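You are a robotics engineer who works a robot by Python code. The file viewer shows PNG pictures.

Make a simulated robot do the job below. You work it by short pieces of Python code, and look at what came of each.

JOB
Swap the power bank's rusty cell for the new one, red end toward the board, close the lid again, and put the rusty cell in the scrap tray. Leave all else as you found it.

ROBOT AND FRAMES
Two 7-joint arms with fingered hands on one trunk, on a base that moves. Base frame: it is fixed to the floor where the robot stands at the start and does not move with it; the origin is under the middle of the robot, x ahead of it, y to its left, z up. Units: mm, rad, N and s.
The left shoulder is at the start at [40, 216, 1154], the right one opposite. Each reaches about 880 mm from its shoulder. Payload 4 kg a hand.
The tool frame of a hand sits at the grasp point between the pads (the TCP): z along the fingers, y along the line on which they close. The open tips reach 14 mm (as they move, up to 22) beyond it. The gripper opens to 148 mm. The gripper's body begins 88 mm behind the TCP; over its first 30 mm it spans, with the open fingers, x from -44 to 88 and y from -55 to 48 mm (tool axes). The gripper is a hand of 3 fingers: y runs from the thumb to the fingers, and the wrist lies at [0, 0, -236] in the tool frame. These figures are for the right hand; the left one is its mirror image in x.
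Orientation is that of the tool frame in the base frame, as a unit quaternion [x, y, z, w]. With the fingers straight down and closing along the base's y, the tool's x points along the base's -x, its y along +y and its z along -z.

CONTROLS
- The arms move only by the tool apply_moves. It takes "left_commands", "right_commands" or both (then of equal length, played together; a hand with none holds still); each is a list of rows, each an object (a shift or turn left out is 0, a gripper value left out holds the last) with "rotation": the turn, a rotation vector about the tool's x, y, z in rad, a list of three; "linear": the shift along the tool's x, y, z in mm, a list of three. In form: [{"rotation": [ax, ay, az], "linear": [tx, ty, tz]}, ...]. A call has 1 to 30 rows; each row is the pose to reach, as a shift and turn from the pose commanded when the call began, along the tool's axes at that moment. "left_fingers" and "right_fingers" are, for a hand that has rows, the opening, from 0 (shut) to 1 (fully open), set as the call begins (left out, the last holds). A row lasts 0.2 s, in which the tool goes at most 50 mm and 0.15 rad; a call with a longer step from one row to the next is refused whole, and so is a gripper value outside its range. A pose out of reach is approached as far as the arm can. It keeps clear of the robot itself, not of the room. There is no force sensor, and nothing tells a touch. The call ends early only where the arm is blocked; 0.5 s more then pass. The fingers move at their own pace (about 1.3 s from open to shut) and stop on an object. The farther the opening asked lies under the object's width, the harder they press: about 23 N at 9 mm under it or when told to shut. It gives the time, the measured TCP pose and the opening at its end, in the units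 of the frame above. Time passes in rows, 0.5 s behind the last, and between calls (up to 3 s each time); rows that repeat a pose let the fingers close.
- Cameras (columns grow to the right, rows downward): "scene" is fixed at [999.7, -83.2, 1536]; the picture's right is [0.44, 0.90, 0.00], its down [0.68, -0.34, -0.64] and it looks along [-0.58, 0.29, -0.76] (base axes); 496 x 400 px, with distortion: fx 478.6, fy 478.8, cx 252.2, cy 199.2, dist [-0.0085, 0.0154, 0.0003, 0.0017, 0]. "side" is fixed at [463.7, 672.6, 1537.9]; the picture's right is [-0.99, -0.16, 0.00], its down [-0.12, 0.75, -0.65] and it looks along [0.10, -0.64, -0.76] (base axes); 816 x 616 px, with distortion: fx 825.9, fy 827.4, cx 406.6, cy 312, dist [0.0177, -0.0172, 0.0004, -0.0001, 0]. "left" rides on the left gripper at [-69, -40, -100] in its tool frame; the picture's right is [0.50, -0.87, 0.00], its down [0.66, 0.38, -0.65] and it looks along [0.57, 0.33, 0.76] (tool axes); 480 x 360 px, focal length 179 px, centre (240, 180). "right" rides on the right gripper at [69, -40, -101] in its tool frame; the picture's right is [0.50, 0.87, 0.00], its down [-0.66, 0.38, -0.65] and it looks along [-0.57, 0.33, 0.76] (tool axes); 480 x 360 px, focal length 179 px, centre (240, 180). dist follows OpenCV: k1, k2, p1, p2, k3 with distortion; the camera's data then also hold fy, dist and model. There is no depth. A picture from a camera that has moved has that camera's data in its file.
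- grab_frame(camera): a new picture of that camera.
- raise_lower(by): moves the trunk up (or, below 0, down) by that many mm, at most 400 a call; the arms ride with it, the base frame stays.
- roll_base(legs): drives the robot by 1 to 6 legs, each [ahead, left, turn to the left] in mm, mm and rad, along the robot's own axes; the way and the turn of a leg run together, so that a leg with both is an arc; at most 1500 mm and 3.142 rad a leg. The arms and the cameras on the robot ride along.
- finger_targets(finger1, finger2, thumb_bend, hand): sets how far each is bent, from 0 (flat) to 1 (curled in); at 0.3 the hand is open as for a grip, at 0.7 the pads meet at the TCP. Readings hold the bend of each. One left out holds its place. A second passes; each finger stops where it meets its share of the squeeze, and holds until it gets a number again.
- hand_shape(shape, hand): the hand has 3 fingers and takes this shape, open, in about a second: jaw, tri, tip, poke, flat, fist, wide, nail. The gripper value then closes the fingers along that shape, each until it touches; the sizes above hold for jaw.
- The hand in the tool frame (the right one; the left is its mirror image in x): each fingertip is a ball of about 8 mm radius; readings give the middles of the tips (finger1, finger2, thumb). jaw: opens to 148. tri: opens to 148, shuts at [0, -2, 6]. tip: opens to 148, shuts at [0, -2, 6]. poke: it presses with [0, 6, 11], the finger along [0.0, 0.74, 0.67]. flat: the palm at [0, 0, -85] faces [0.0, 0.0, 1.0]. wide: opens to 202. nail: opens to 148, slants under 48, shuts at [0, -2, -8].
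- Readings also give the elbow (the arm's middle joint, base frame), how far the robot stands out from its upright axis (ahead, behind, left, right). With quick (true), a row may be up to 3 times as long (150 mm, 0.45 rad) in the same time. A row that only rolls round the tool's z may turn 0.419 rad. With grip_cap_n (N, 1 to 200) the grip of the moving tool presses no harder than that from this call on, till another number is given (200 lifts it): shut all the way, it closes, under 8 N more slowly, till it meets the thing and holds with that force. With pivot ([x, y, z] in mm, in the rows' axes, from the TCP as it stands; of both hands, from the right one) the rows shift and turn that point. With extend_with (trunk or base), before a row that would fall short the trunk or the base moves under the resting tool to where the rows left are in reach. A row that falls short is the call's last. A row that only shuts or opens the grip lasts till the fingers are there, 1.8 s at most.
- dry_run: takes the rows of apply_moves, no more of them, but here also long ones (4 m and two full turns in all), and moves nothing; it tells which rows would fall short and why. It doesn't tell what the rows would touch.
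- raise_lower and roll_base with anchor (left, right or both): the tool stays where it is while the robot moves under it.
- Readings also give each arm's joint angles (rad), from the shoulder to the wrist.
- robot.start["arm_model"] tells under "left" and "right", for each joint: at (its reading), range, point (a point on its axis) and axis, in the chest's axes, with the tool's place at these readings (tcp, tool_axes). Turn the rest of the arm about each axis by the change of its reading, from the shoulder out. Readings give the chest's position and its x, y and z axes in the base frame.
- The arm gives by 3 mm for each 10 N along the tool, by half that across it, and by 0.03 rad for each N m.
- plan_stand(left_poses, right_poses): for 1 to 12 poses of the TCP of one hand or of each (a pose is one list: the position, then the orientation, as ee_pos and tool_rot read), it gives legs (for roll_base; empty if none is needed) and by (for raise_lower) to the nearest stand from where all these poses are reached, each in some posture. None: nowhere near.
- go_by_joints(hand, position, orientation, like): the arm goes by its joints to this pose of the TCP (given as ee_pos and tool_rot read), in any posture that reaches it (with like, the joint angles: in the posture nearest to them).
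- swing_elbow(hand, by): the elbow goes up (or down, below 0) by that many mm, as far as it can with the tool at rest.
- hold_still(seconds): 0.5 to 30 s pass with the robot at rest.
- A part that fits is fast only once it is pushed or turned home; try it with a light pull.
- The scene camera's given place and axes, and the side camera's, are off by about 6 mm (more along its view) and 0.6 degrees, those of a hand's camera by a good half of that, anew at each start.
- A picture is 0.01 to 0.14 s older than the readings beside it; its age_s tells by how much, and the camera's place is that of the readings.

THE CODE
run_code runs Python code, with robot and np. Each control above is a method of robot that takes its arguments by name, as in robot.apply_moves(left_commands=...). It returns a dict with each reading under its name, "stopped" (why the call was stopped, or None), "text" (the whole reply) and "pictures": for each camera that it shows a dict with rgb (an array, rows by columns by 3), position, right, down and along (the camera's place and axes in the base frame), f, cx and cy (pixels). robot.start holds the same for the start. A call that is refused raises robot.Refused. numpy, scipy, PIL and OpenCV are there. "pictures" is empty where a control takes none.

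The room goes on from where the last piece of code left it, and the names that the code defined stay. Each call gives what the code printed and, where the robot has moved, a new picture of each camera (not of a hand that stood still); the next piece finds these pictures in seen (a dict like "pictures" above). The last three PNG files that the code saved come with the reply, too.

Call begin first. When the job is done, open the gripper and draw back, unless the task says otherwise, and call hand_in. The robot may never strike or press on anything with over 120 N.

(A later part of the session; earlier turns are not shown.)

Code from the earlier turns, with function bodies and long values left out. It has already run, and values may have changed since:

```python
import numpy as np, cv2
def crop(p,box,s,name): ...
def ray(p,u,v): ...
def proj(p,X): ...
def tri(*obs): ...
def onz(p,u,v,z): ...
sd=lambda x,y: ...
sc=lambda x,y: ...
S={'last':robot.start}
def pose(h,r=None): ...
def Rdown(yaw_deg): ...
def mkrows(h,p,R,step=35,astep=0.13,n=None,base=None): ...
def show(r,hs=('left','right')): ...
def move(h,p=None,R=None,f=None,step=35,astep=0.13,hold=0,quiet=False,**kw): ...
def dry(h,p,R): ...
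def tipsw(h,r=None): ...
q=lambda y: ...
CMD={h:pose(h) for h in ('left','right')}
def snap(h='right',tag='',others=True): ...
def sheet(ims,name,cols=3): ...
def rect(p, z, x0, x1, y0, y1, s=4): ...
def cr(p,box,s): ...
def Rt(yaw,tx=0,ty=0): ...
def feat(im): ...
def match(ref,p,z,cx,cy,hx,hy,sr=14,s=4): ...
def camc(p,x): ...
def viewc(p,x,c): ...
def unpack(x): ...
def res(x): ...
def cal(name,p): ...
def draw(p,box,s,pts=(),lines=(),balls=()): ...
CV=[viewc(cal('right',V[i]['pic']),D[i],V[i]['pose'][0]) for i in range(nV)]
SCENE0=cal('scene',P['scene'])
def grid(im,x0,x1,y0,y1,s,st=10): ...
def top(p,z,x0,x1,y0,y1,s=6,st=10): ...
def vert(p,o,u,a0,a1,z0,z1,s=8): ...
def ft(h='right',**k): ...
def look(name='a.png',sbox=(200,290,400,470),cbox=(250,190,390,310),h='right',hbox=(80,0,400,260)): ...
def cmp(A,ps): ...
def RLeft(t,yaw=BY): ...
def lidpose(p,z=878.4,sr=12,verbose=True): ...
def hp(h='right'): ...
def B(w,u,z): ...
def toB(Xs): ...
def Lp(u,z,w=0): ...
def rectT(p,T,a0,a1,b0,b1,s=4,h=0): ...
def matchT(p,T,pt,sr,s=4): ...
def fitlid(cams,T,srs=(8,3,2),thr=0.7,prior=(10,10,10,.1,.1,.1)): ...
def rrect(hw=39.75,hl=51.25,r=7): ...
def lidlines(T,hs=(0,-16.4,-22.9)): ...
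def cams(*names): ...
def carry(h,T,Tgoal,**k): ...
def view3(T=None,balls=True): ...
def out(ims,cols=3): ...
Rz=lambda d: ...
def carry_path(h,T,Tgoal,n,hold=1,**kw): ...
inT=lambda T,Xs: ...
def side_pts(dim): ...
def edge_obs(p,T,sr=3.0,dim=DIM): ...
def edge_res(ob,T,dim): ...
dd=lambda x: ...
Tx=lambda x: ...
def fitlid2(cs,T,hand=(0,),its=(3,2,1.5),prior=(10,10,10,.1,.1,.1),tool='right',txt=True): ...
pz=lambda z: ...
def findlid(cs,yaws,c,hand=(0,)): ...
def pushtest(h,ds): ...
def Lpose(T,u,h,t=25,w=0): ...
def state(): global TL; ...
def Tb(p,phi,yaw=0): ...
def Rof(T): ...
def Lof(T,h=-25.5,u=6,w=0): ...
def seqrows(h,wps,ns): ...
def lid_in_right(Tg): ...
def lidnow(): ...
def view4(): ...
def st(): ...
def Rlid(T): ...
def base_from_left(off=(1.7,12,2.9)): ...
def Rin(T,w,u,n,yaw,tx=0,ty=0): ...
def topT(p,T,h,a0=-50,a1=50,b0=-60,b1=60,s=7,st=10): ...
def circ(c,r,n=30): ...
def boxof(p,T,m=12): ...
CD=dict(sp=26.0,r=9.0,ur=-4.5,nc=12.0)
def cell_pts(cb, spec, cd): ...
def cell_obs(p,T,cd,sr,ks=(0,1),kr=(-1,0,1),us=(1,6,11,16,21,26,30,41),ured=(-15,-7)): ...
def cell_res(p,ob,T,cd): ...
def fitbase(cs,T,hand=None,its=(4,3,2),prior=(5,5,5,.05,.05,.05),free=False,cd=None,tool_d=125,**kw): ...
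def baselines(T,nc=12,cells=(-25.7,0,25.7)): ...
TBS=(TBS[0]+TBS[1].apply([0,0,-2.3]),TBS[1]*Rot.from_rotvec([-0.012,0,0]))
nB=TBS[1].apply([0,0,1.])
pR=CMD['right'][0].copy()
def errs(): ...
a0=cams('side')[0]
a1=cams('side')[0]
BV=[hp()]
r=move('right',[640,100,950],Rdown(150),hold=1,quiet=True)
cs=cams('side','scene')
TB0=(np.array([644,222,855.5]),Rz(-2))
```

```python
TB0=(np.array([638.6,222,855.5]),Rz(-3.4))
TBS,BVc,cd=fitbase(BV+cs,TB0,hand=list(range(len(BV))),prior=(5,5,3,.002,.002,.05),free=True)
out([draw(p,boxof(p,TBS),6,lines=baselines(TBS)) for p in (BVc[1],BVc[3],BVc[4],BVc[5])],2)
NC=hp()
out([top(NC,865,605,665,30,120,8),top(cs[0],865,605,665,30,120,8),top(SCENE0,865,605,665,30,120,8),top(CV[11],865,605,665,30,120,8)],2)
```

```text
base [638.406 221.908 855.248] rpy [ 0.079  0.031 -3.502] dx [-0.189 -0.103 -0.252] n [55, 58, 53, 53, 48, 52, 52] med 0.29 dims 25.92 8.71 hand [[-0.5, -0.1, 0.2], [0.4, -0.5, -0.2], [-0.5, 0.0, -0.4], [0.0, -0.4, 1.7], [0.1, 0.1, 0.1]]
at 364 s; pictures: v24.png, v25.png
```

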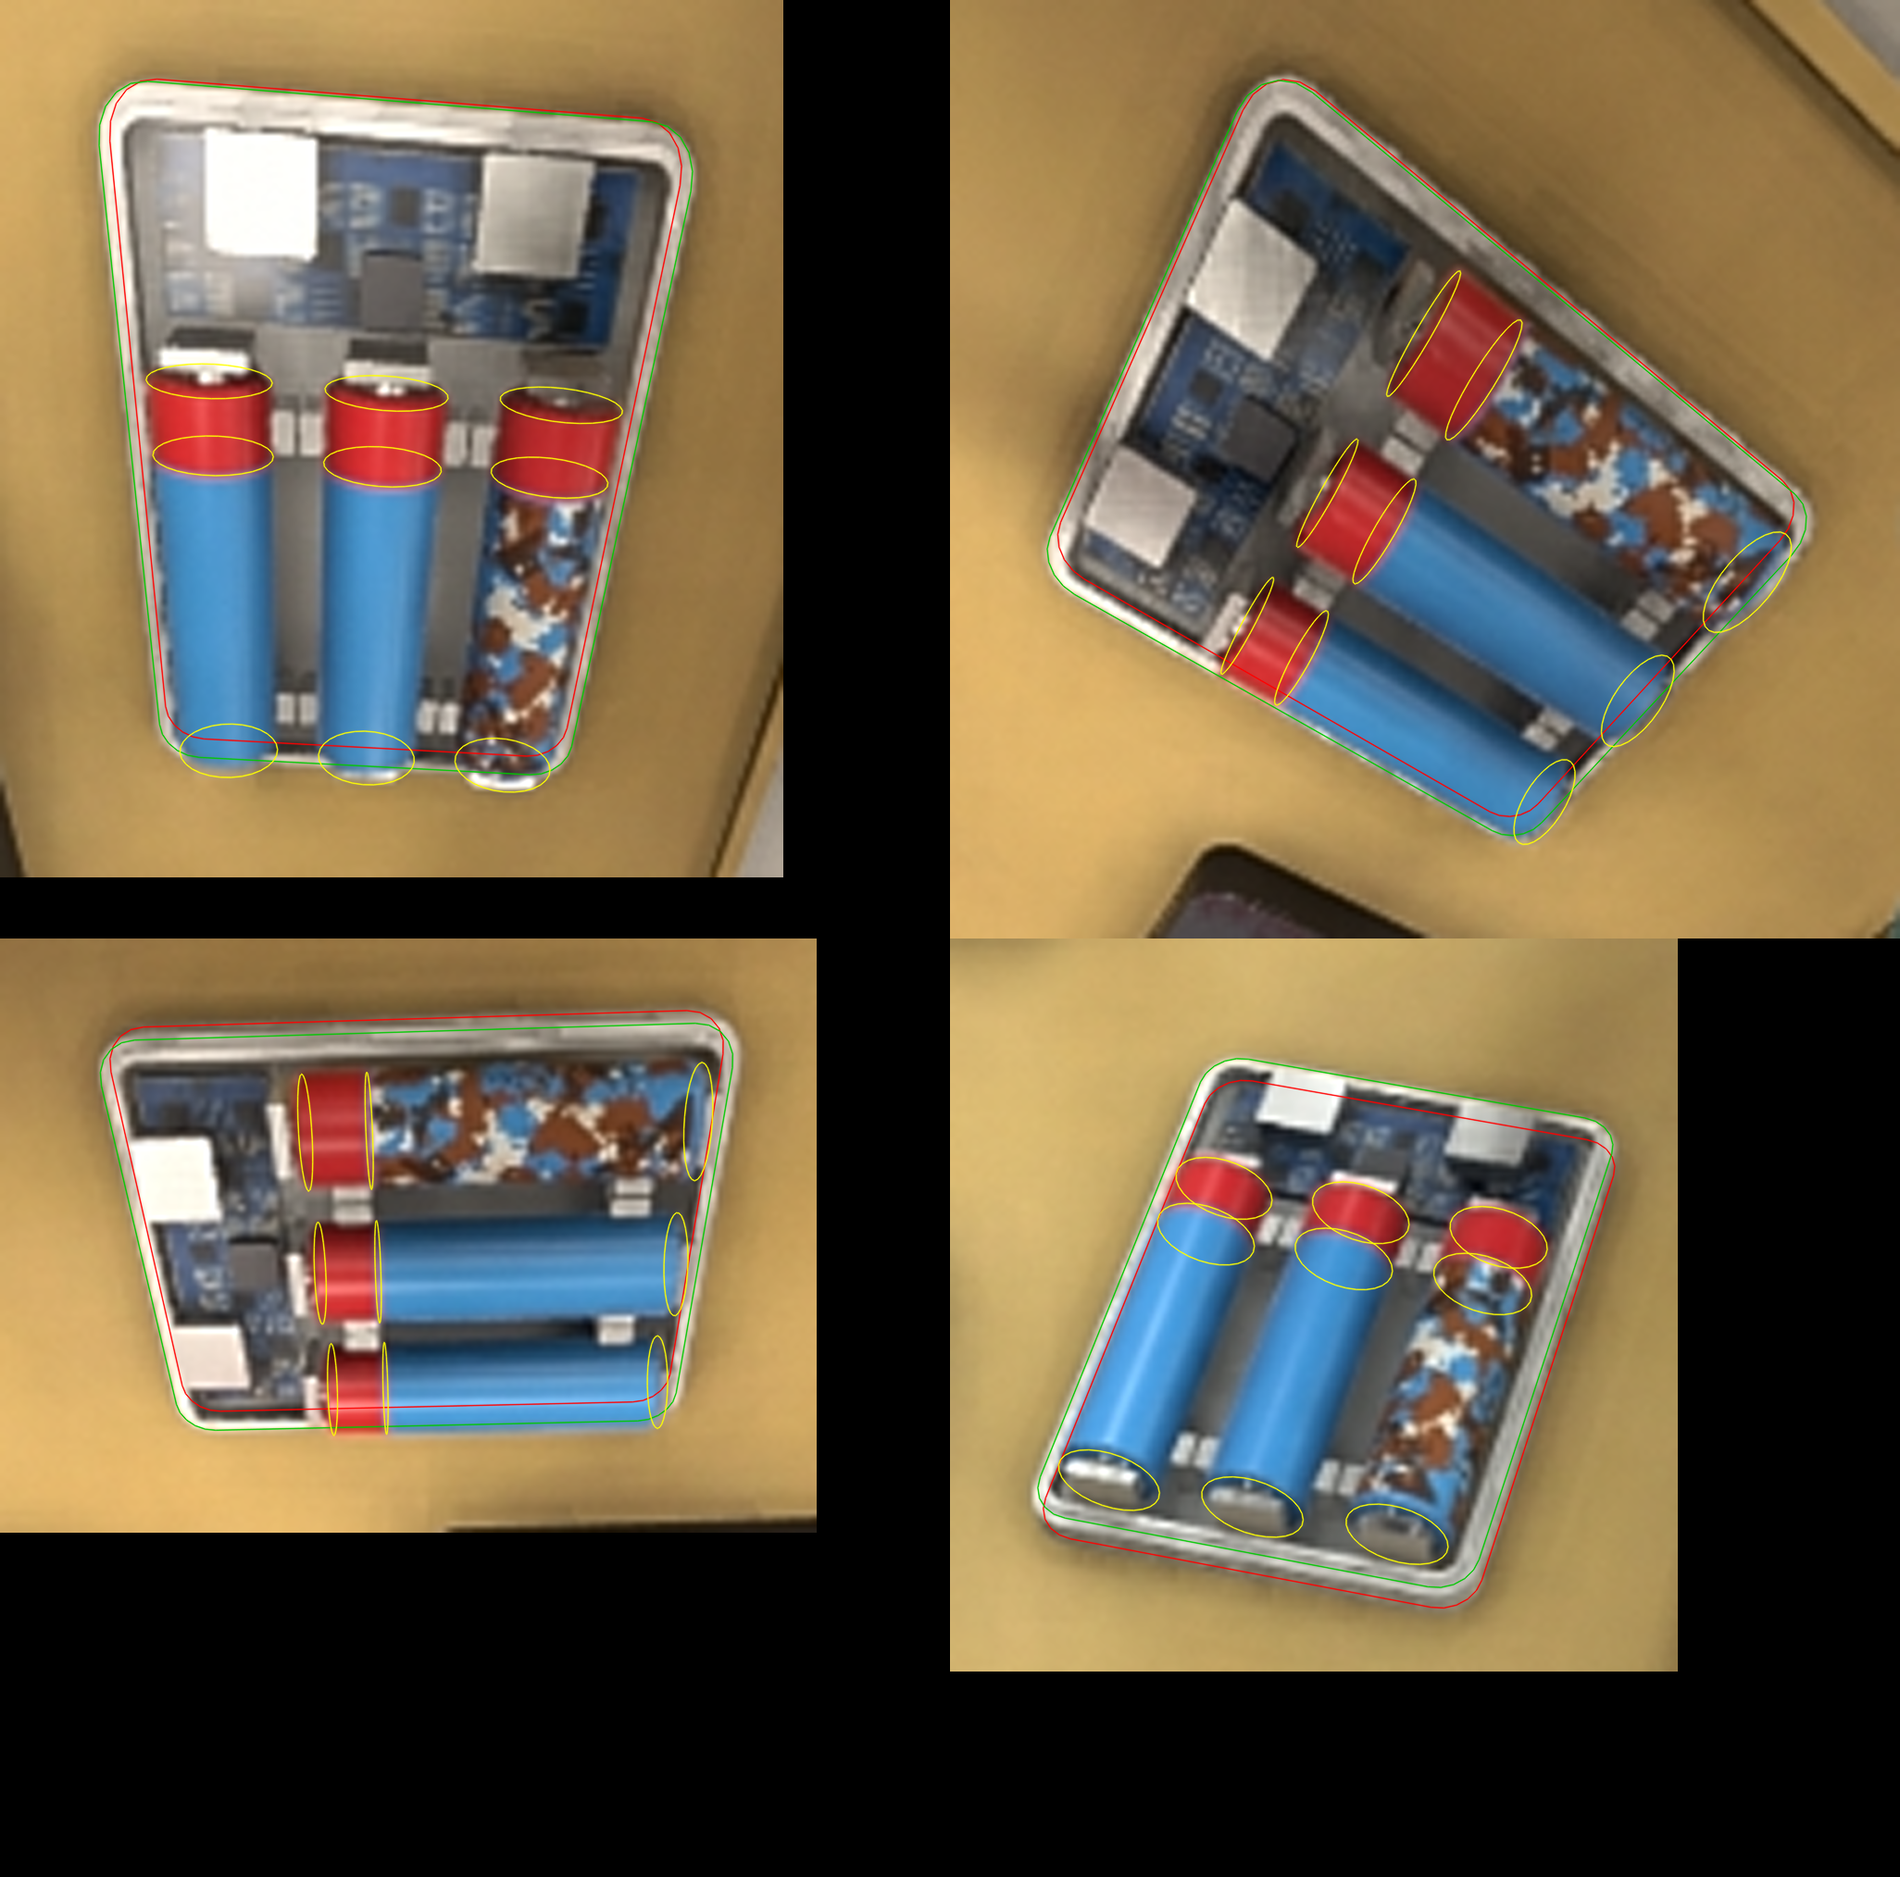

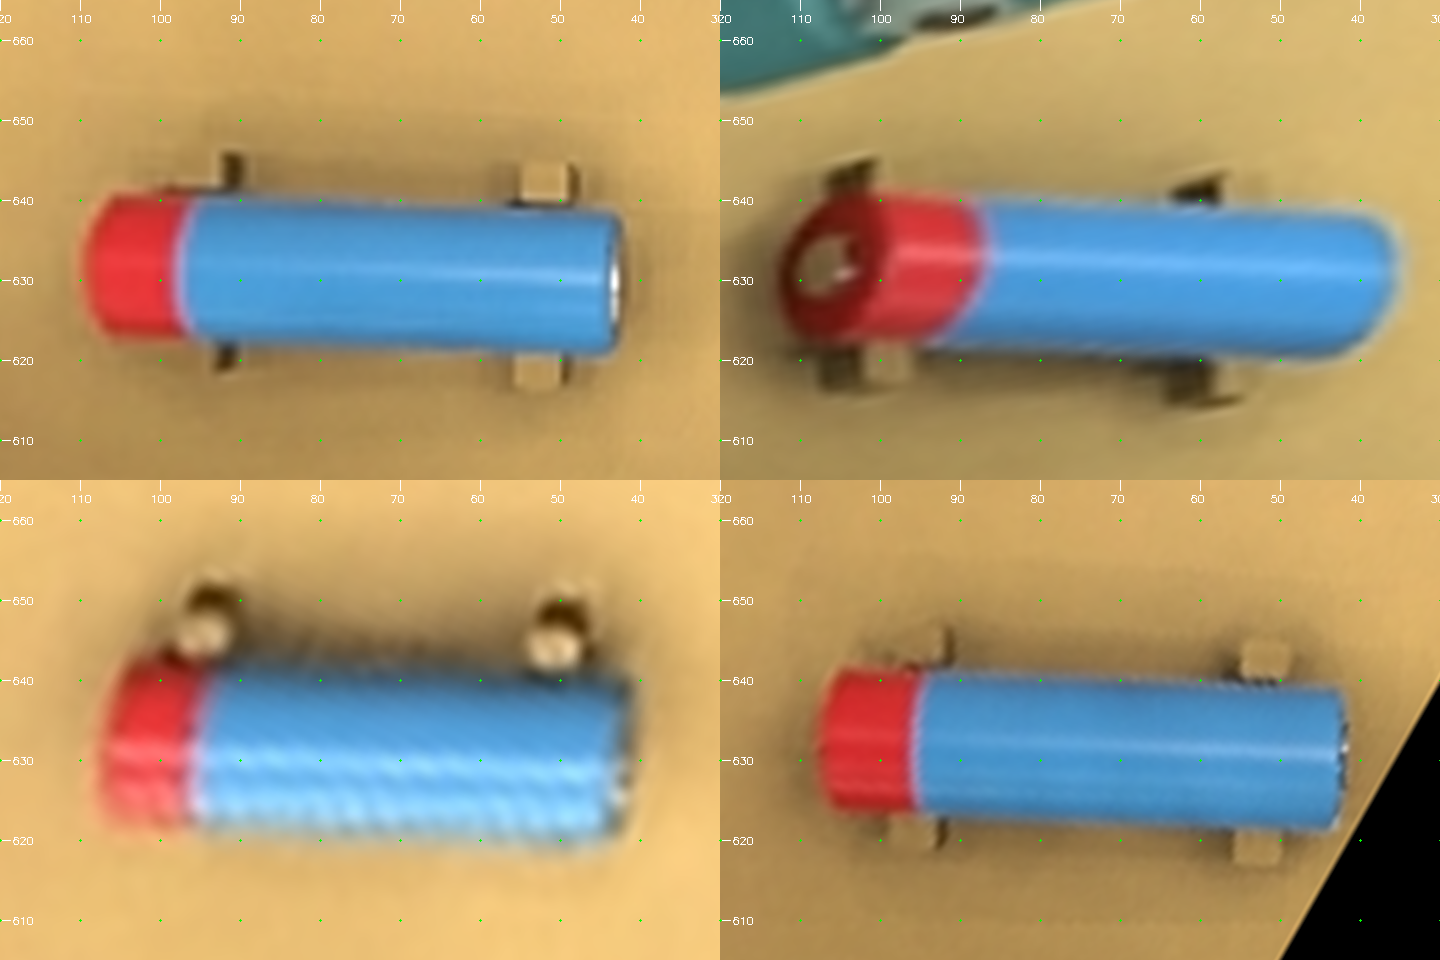

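```python
CD.update(sp=25.95,r=8.7)
TBS=(np.array([638.4,221.9,855.3]),Rz(-3.5))
def W(w,u,n,T=None):
    T=T or TBS; return T[0]+T[1].apply([w,u,n])
r=move('left',f=0.0,hold=7); print(r['left_fingertips'])
tp=np.array(r['left_fingertips']); LM=(tp[0]+tp[1])/2
RLp=TBS[1]*RLeft(30,0)
Lpr=lambda u,n,w=12:W(w,u,n)-RLp.apply(LM)
r=move('left',Lpr(90,70),RLp,step=25,hold=0)
r=move('left',Lpr(35,38),RLp,step=12,hold=1); print(inT(TBS,tipsw('left')))
for n in (29,26,23.5):
    r=move('left',Lpr(35,n),RLp,step=3,hold=1); print(inT(TBS,tipsw('left')))
r=robot.hand_shape(shape='jaw',hand='right'); S['last']=r
RC=TBS[1]*Rt(180,0,-13); print(RC.as_matrix())
r=move('right',f=0.25,hold=6); print(r['right_fingertips'])
TH=np.array(r['right_fingertips'][2])
Rth=lambda w,u,n:W(w,u,n)-RC.apply(TH)
dry('right',Rth(-13,7,22),RC)
r=move('right',Rth(-20,0,70),RC,step=25,hold=0)
r=move('right',Rth(-13,7,36),RC,step=10,hold=1); print(inT(TBS,tipsw('right')))
```

```text
left p [ 639.9  449.5 1039.9] err [-0.1 -0.5 -0.1] rerr [0.003 0.002 0.003] w 0.0 bend [0.71, 0.71, 0.71]
[[-4.1, 3.4, 5.5], [4.7, 3.1, 6.1], [-0.5, -6.2, 5.9]]
left p [658.  313.4 931.3] err [ 1.621 -0.973  0.285] rerr [0.002 0.001 0.003] w 0.0 bend [0.71, 0.71, 0.71]
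left p [654.4 259.8 900. ] err [1.379 0.325 0.985] rerr [0.002 0.003 0.002] w 0.0 bend [0.71, 0.71, 0.71]
[[17.7 35.8 39. ]
 [ 8.9 35.1 39. ]
 [14.2 30.6 47.1]]
left p [654.9 259.1 891.2] err [ 1.879 -0.375  1.185] rerr [0.002 0.001 0.003] w 0.0 bend [0.71, 0.71, 0.71]
[[18.3 35.1 30.2]
 [ 9.5 34.4 30.2]
 [14.7 29.9 38.3]]
left p [654.6 259.5 888.6] err [1.579 0.025 1.585] rerr [0.002 0.001 0.003] w 0.0 bend [0.71, 0.71, 0.71]
[[18.6 34.5 29. ]
 [ 9.1 34.8 28.9]
 [13.6 30.5 37.7]]
left p [654.8 260.  887.4] err [1.779 0.525 2.885] rerr [ 0.002 -0.001  0.004] w 0.0 bend [0.71, 0.71, 0.71]
[[19.2 34.8 27.6]
 [ 9.3 35.3 27.7]
 [13.8 31.1 36.5]]
[[-0.061 -0.973  0.225]
 [-0.998  0.059 -0.014]
 [-0.    -0.225 -0.974]]
right p [639.2 100.5 950.2] err [-0.8  0.5  0.2] rerr [-0.005  0.001 -0.003] w 37.7 bend [0.6, 0.6, 0.59]
[[23.3, 12.9, 6.0], [-22.6, 12.6, 6.2], [-0.7, -26.9, 6.7]]
every row is in reach
right fingertips at the last pose, as now bent (base frame): [[585.0, 208.0, 870.0], [588.0, 254.0, 870.0], [626.0, 229.0, 879.0]]
right p [590.3 222.4 925.3] err [-0.429 -1.714 -0.477] rerr [-0.001  0.003 -0.003] w 37.8 bend [0.6, 0.6, 0.59]
right p [598.3 229.2 892.5] err [ 0.157 -1.474  0.723] rerr [ 0.     0.004 -0.003] w 37.8 bend [0.6, 0.6, 0.59]
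[[-51.8 -18.4  28.5]
 [-51.3  27.5  28.4]
 [-12.8   5.5  36.6]]
at 385 s; pictures: scene, right, left, side
```

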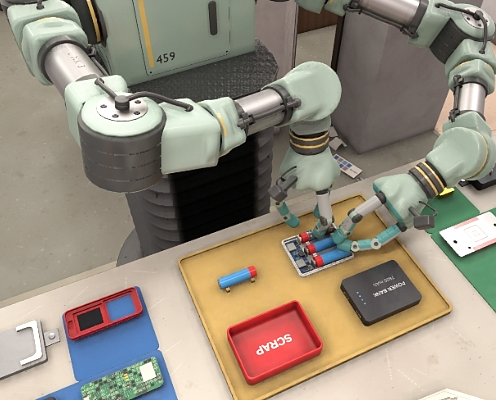

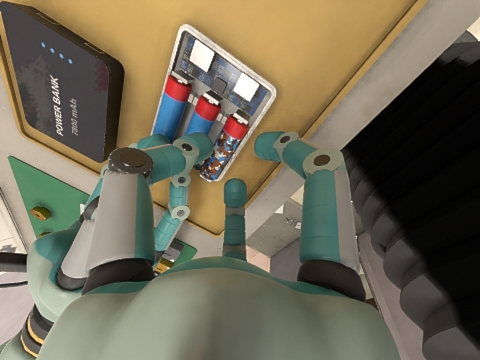

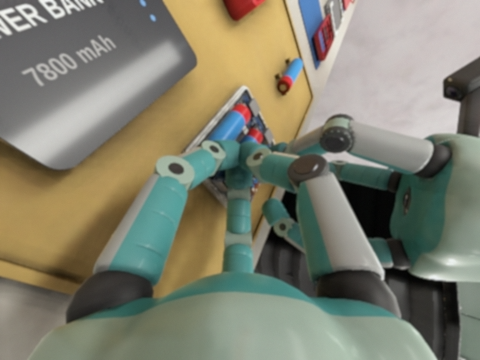

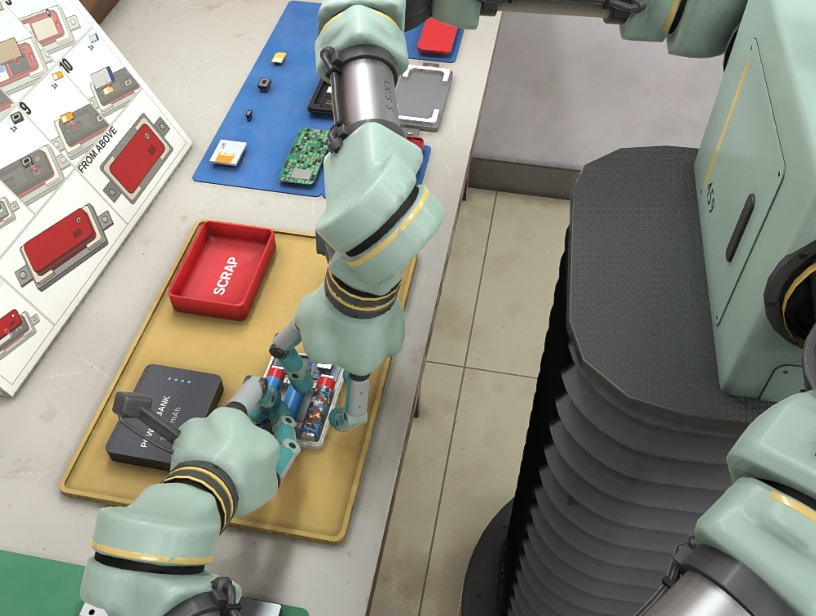

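```python
for n in (26,23,21,19):
    r=move('right',Rth(-13,8.5,n),RC,step=3,hold=1); print(inT(TBS,tipsw('right')))
    if pose('right')[0][2]-CMD['right'][0][2]>2.2: break
def view5(bl=()):
    cs=cams('right','side','scene','left')
    out([cr(cs[0],(140,50,340,240),4),cr(cs[1],(240,335,390,465),6),cr(cs[2],(270,195,370,285),8),cr(cs[3],(180,90,330,240),5)],2); return cs
cs=view5()
```

```text
right p [597.6 231.6 883.8] err [-0.634 -0.571  2.023] rerr [ 0.002  0.003 -0.001] w 37.8 bend [0.6, 0.6, 0.59]
[[-52.6 -16.1  19.8]
 [-52.2  29.8  19.7]
 [-13.6   7.9  27.9]]
right p [597.5 231.5 880.7] err [-0.734 -0.671  1.923] rerr [-0.001  0.003 -0.   ] w 37.8 bend [0.6, 0.6, 0.59]
[[-52.7 -16.2  16.7]
 [-52.3  29.7  16.5]
 [-13.7   7.8  24.8]]
right p [597.6 231.5 879. ] err [-0.634 -0.671  2.223] rerr [-0.001  0.003 -0.   ] w 37.8 bend [0.6, 0.6, 0.59]
[[-52.6 -16.2  15. ]
 [-52.2  29.7  14.8]
 [-13.6   7.8  23.1]]
at 387 s; pictures: scene, right, side, v26.png
```

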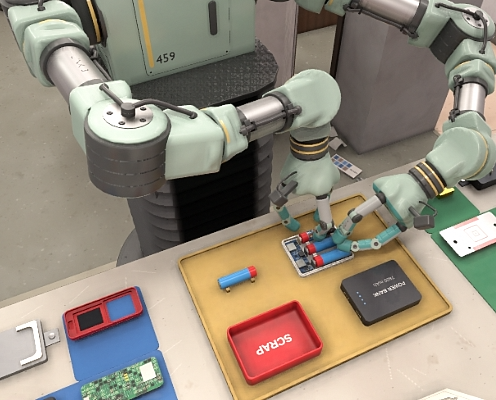

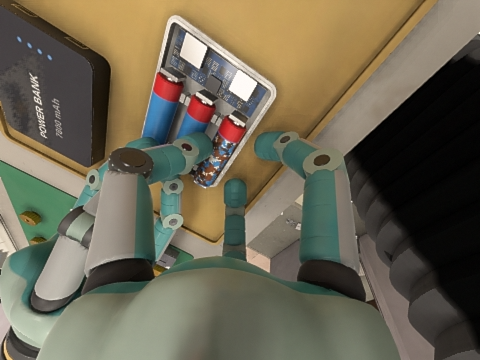

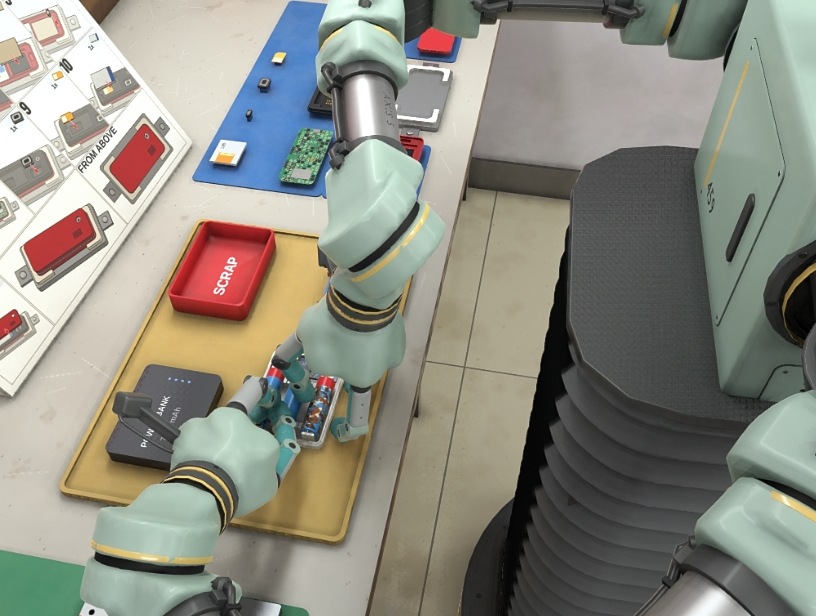

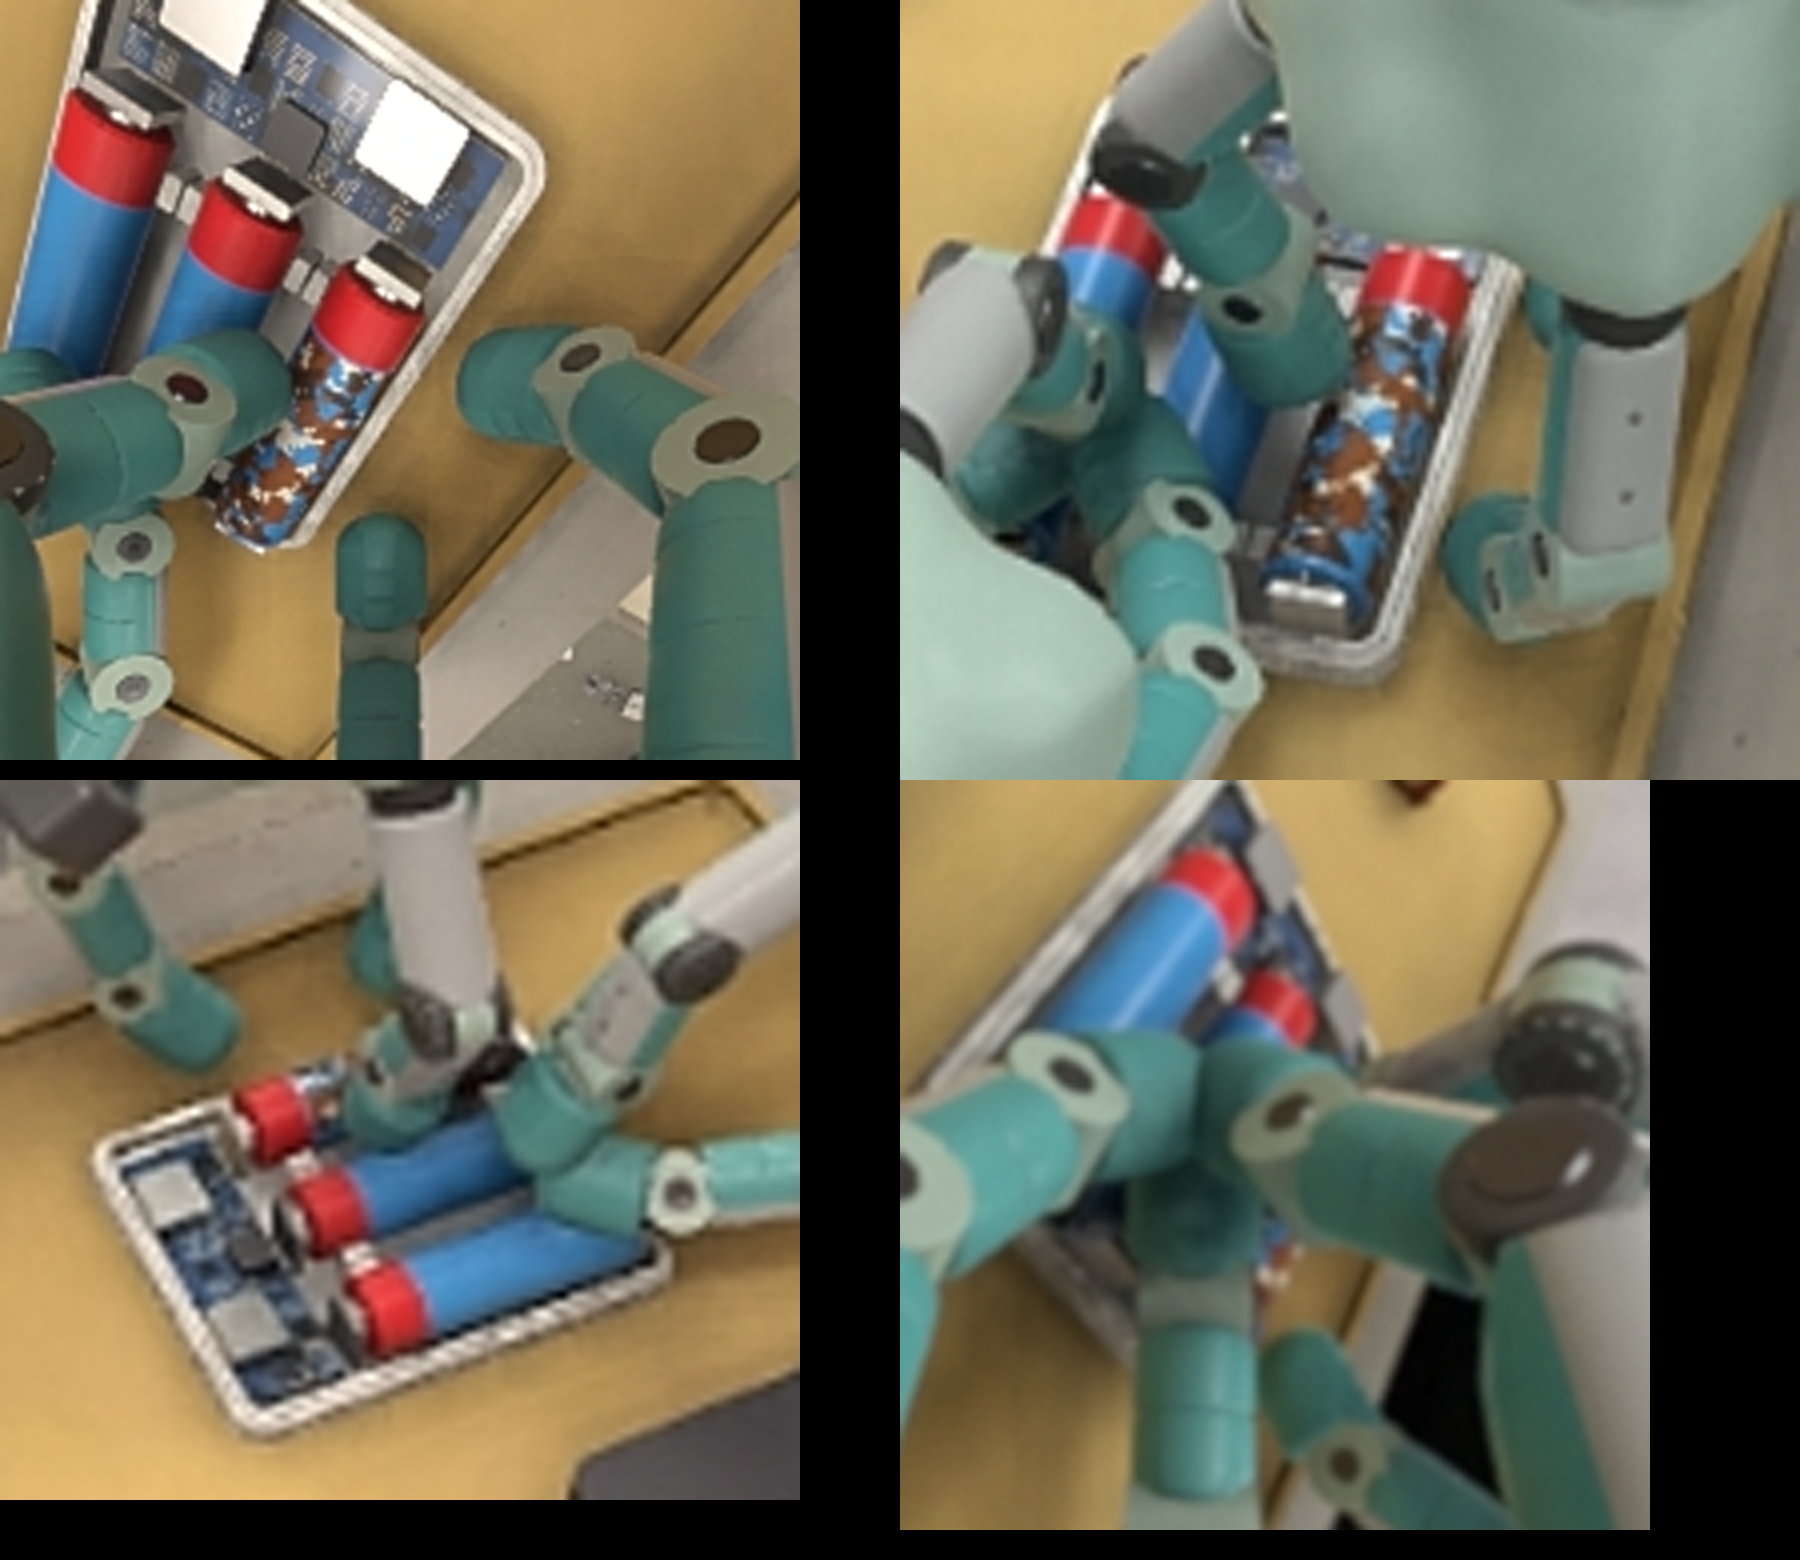

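```python
for n in (19.5,18,16.5):
    r=move('right',Rth(-12.3,8.5,n),RC,step=3,hold=1); print(inT(TBS,tipsw('right')),r['right_fingertips'][2])
    if pose('right')[0][2]-CMD['right'][0][2]>3.5: break
cs=view5()
```

```text
right p [597.8 231.5 876.8] err [-1.133 -0.628  1.523] rerr [-0.001  0.003 -0.   ] w 38.1 bend [0.6, 0.6, 0.59]
[[-52.4 -16.2  12.8]
 [-52.   29.7  12.6]
 [-13.4   7.8  20.9]] [-0.7, -26.9, 6.7]
right p [598.3 232.1 875.6] err [-0.633 -0.028  1.823] rerr [-0.001  0.003 -0.   ] w 37.6 bend [0.6, 0.6, 0.6]
[[-51.9 -15.6  11.6]
 [-51.5  30.3  11.4]
 [-12.9   8.4  19.7]] [-0.7, -26.9, 6.7]
right p [597.7 233.  874.2] err [-1.233  0.872  1.923] rerr [ 0.003 -0.002 -0.001] w 36.0 bend [0.6, 0.6, 0.61]
[[-52.5 -14.7  10.1]
 [-52.1  31.2  10.1]
 [-15.4   9.2  19.1]] [-0.6, -25.3, 5.7]
at 389 s; pictures: scene, side, v27.png
```

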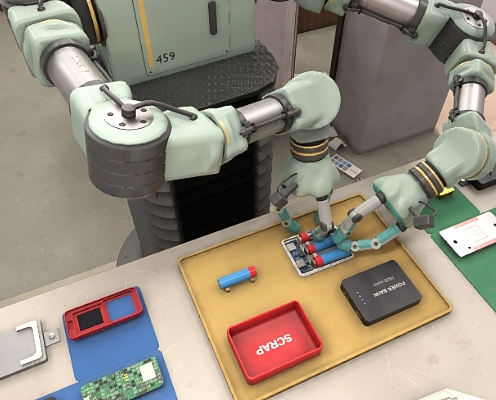

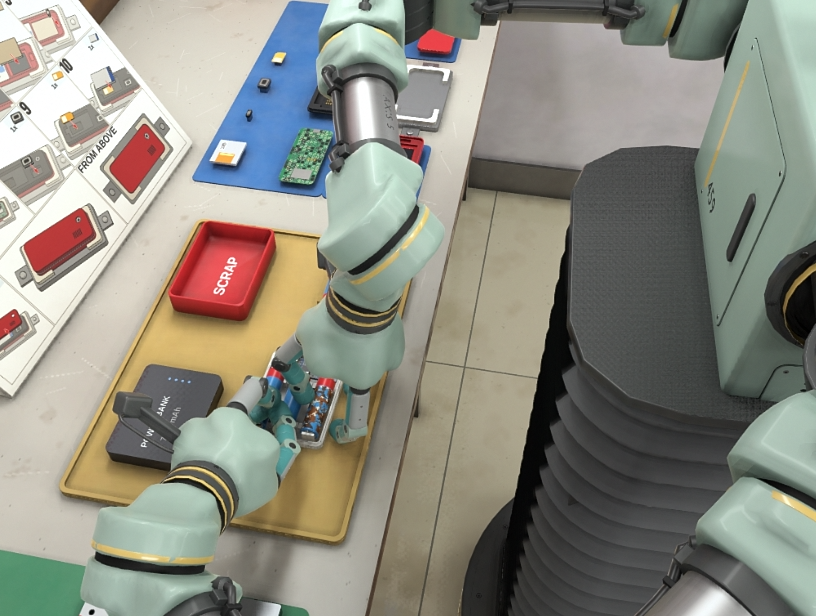

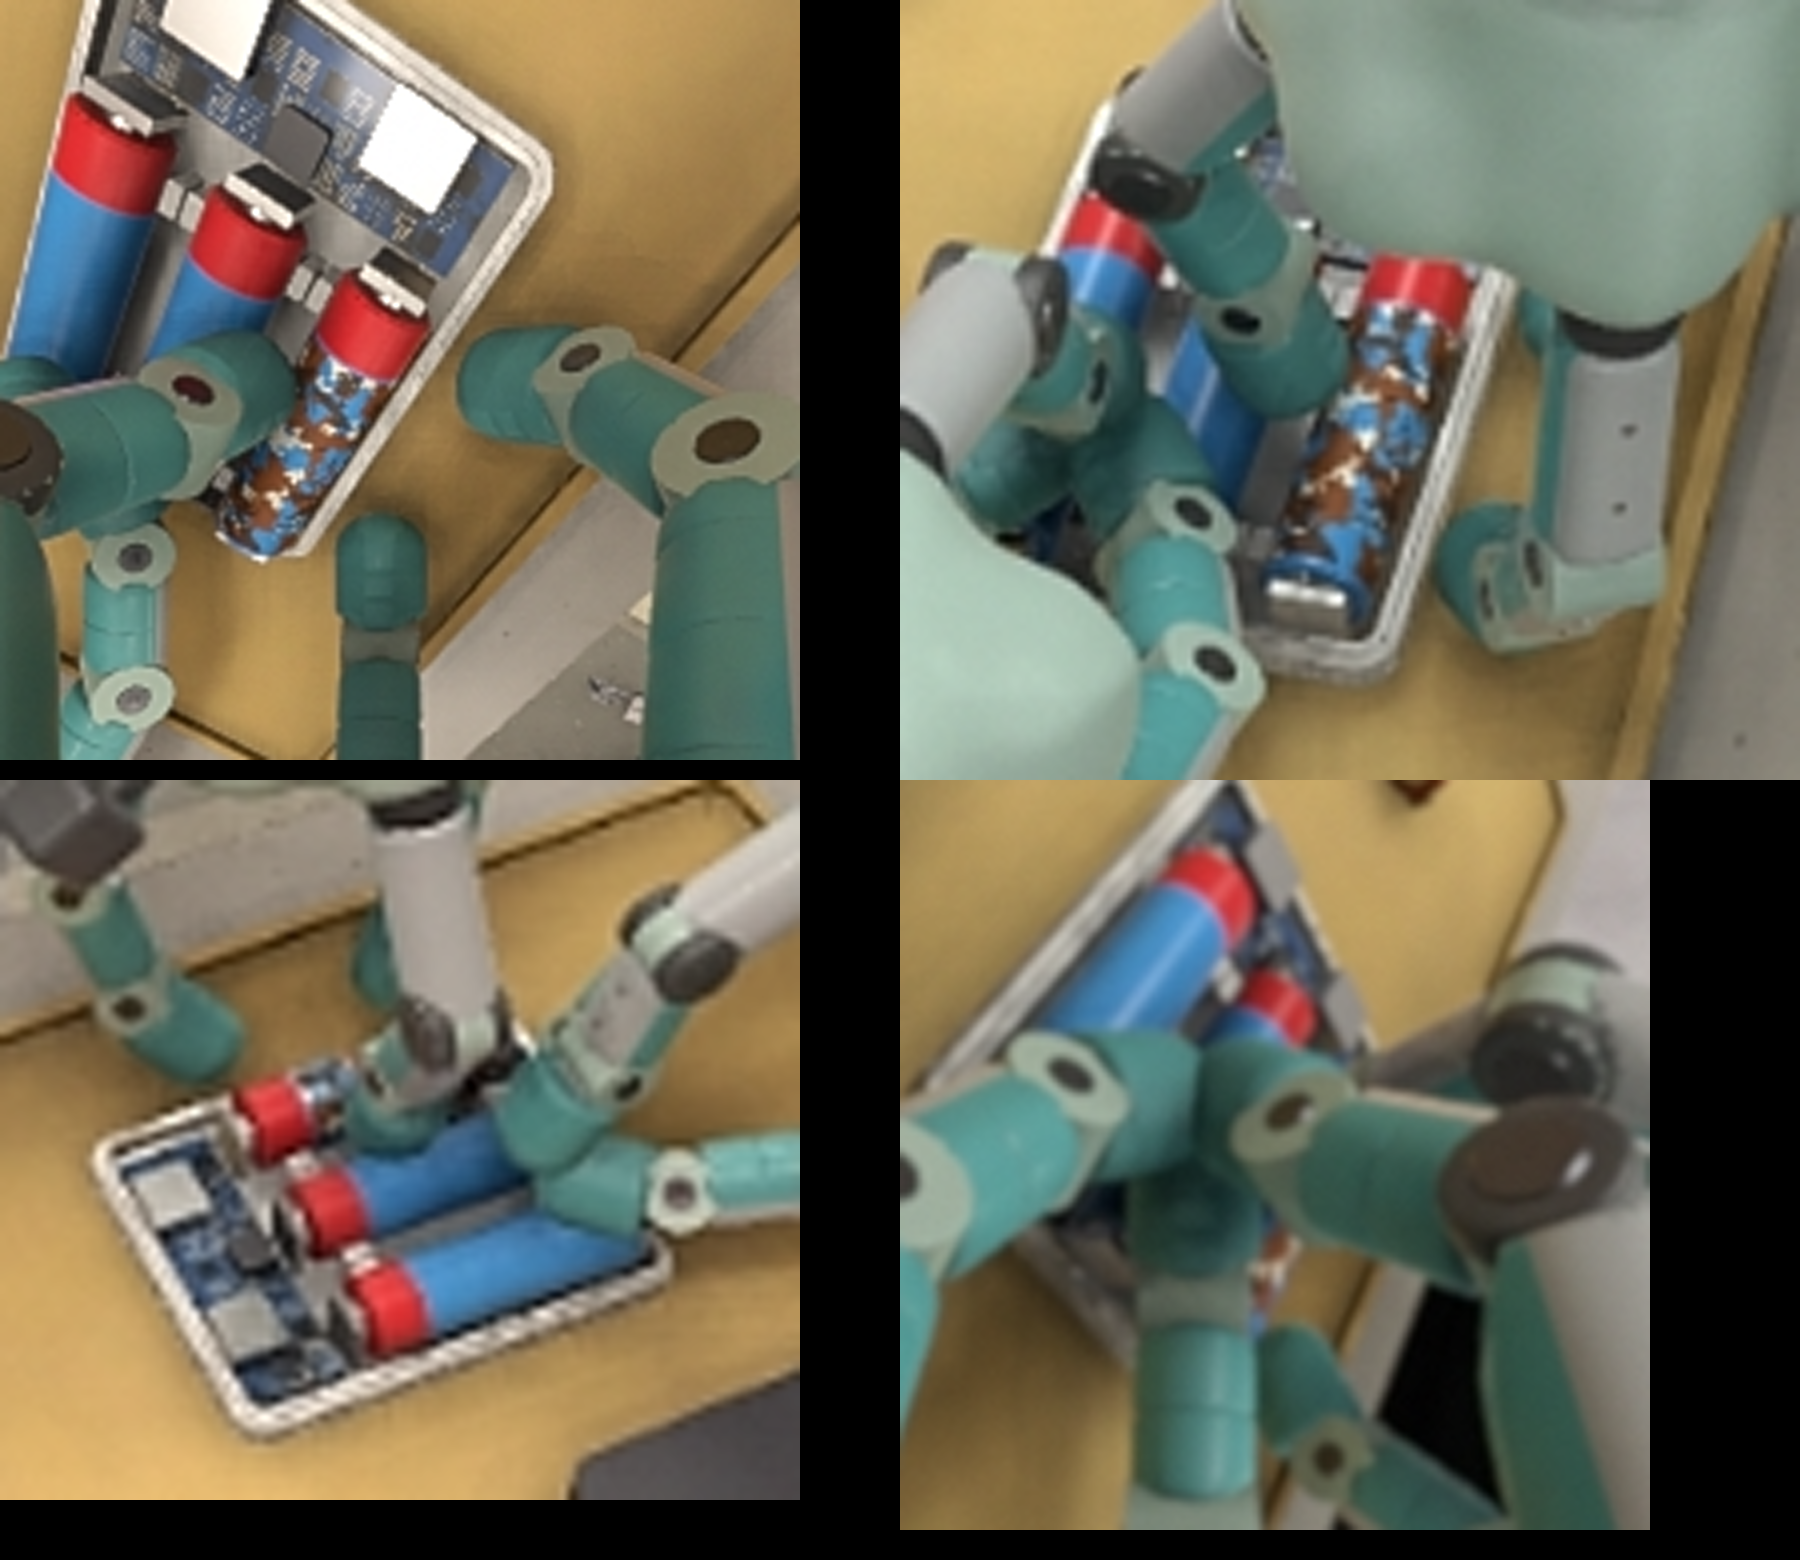

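```python
print(tipsw('right')); print(tipsw('left'))
print(pose('right'), CMD['right'])
```

```text
[[585.064 210.469 865.37 ]
 [588.26  256.259 865.375]
 [623.621 231.983 874.374]]
[[659.354 255.513 882.787]
 [649.965 255.974 883.314]
 [653.988 251.104 890.11 ]]
(array([597.7, 233. , 874.2]), Rotation.from_matrix(array([[-0.062, -0.972,  0.226],
                            [-0.998,  0.061, -0.011],
                            [-0.003, -0.226, -0.974]]))) (array([598.933, 232.128, 872.277]), Rotation.from_matrix(array([[-0.061, -0.973,  0.225],
                            [-0.998,  0.059, -0.014],
                            [-0.   , -0.225, -0.974]])))
at 389 s; pictures: none, as the robot has not moved
```

```python
cs=view5()
print([inT(TBS,x) for x in tipsw('right')])
out([cs[0]['rgb'],cs[1]['rgb'],cs[2]['rgb'],cs[3]['rgb']],2)
```

```text
[array([-52.5, -14.7,  10.1]), array([-52.1,  31.2,  10.1]), array([-15.4,   9.2,  19.1])]
at 389 s; pictures: v28.png, v29.png
```

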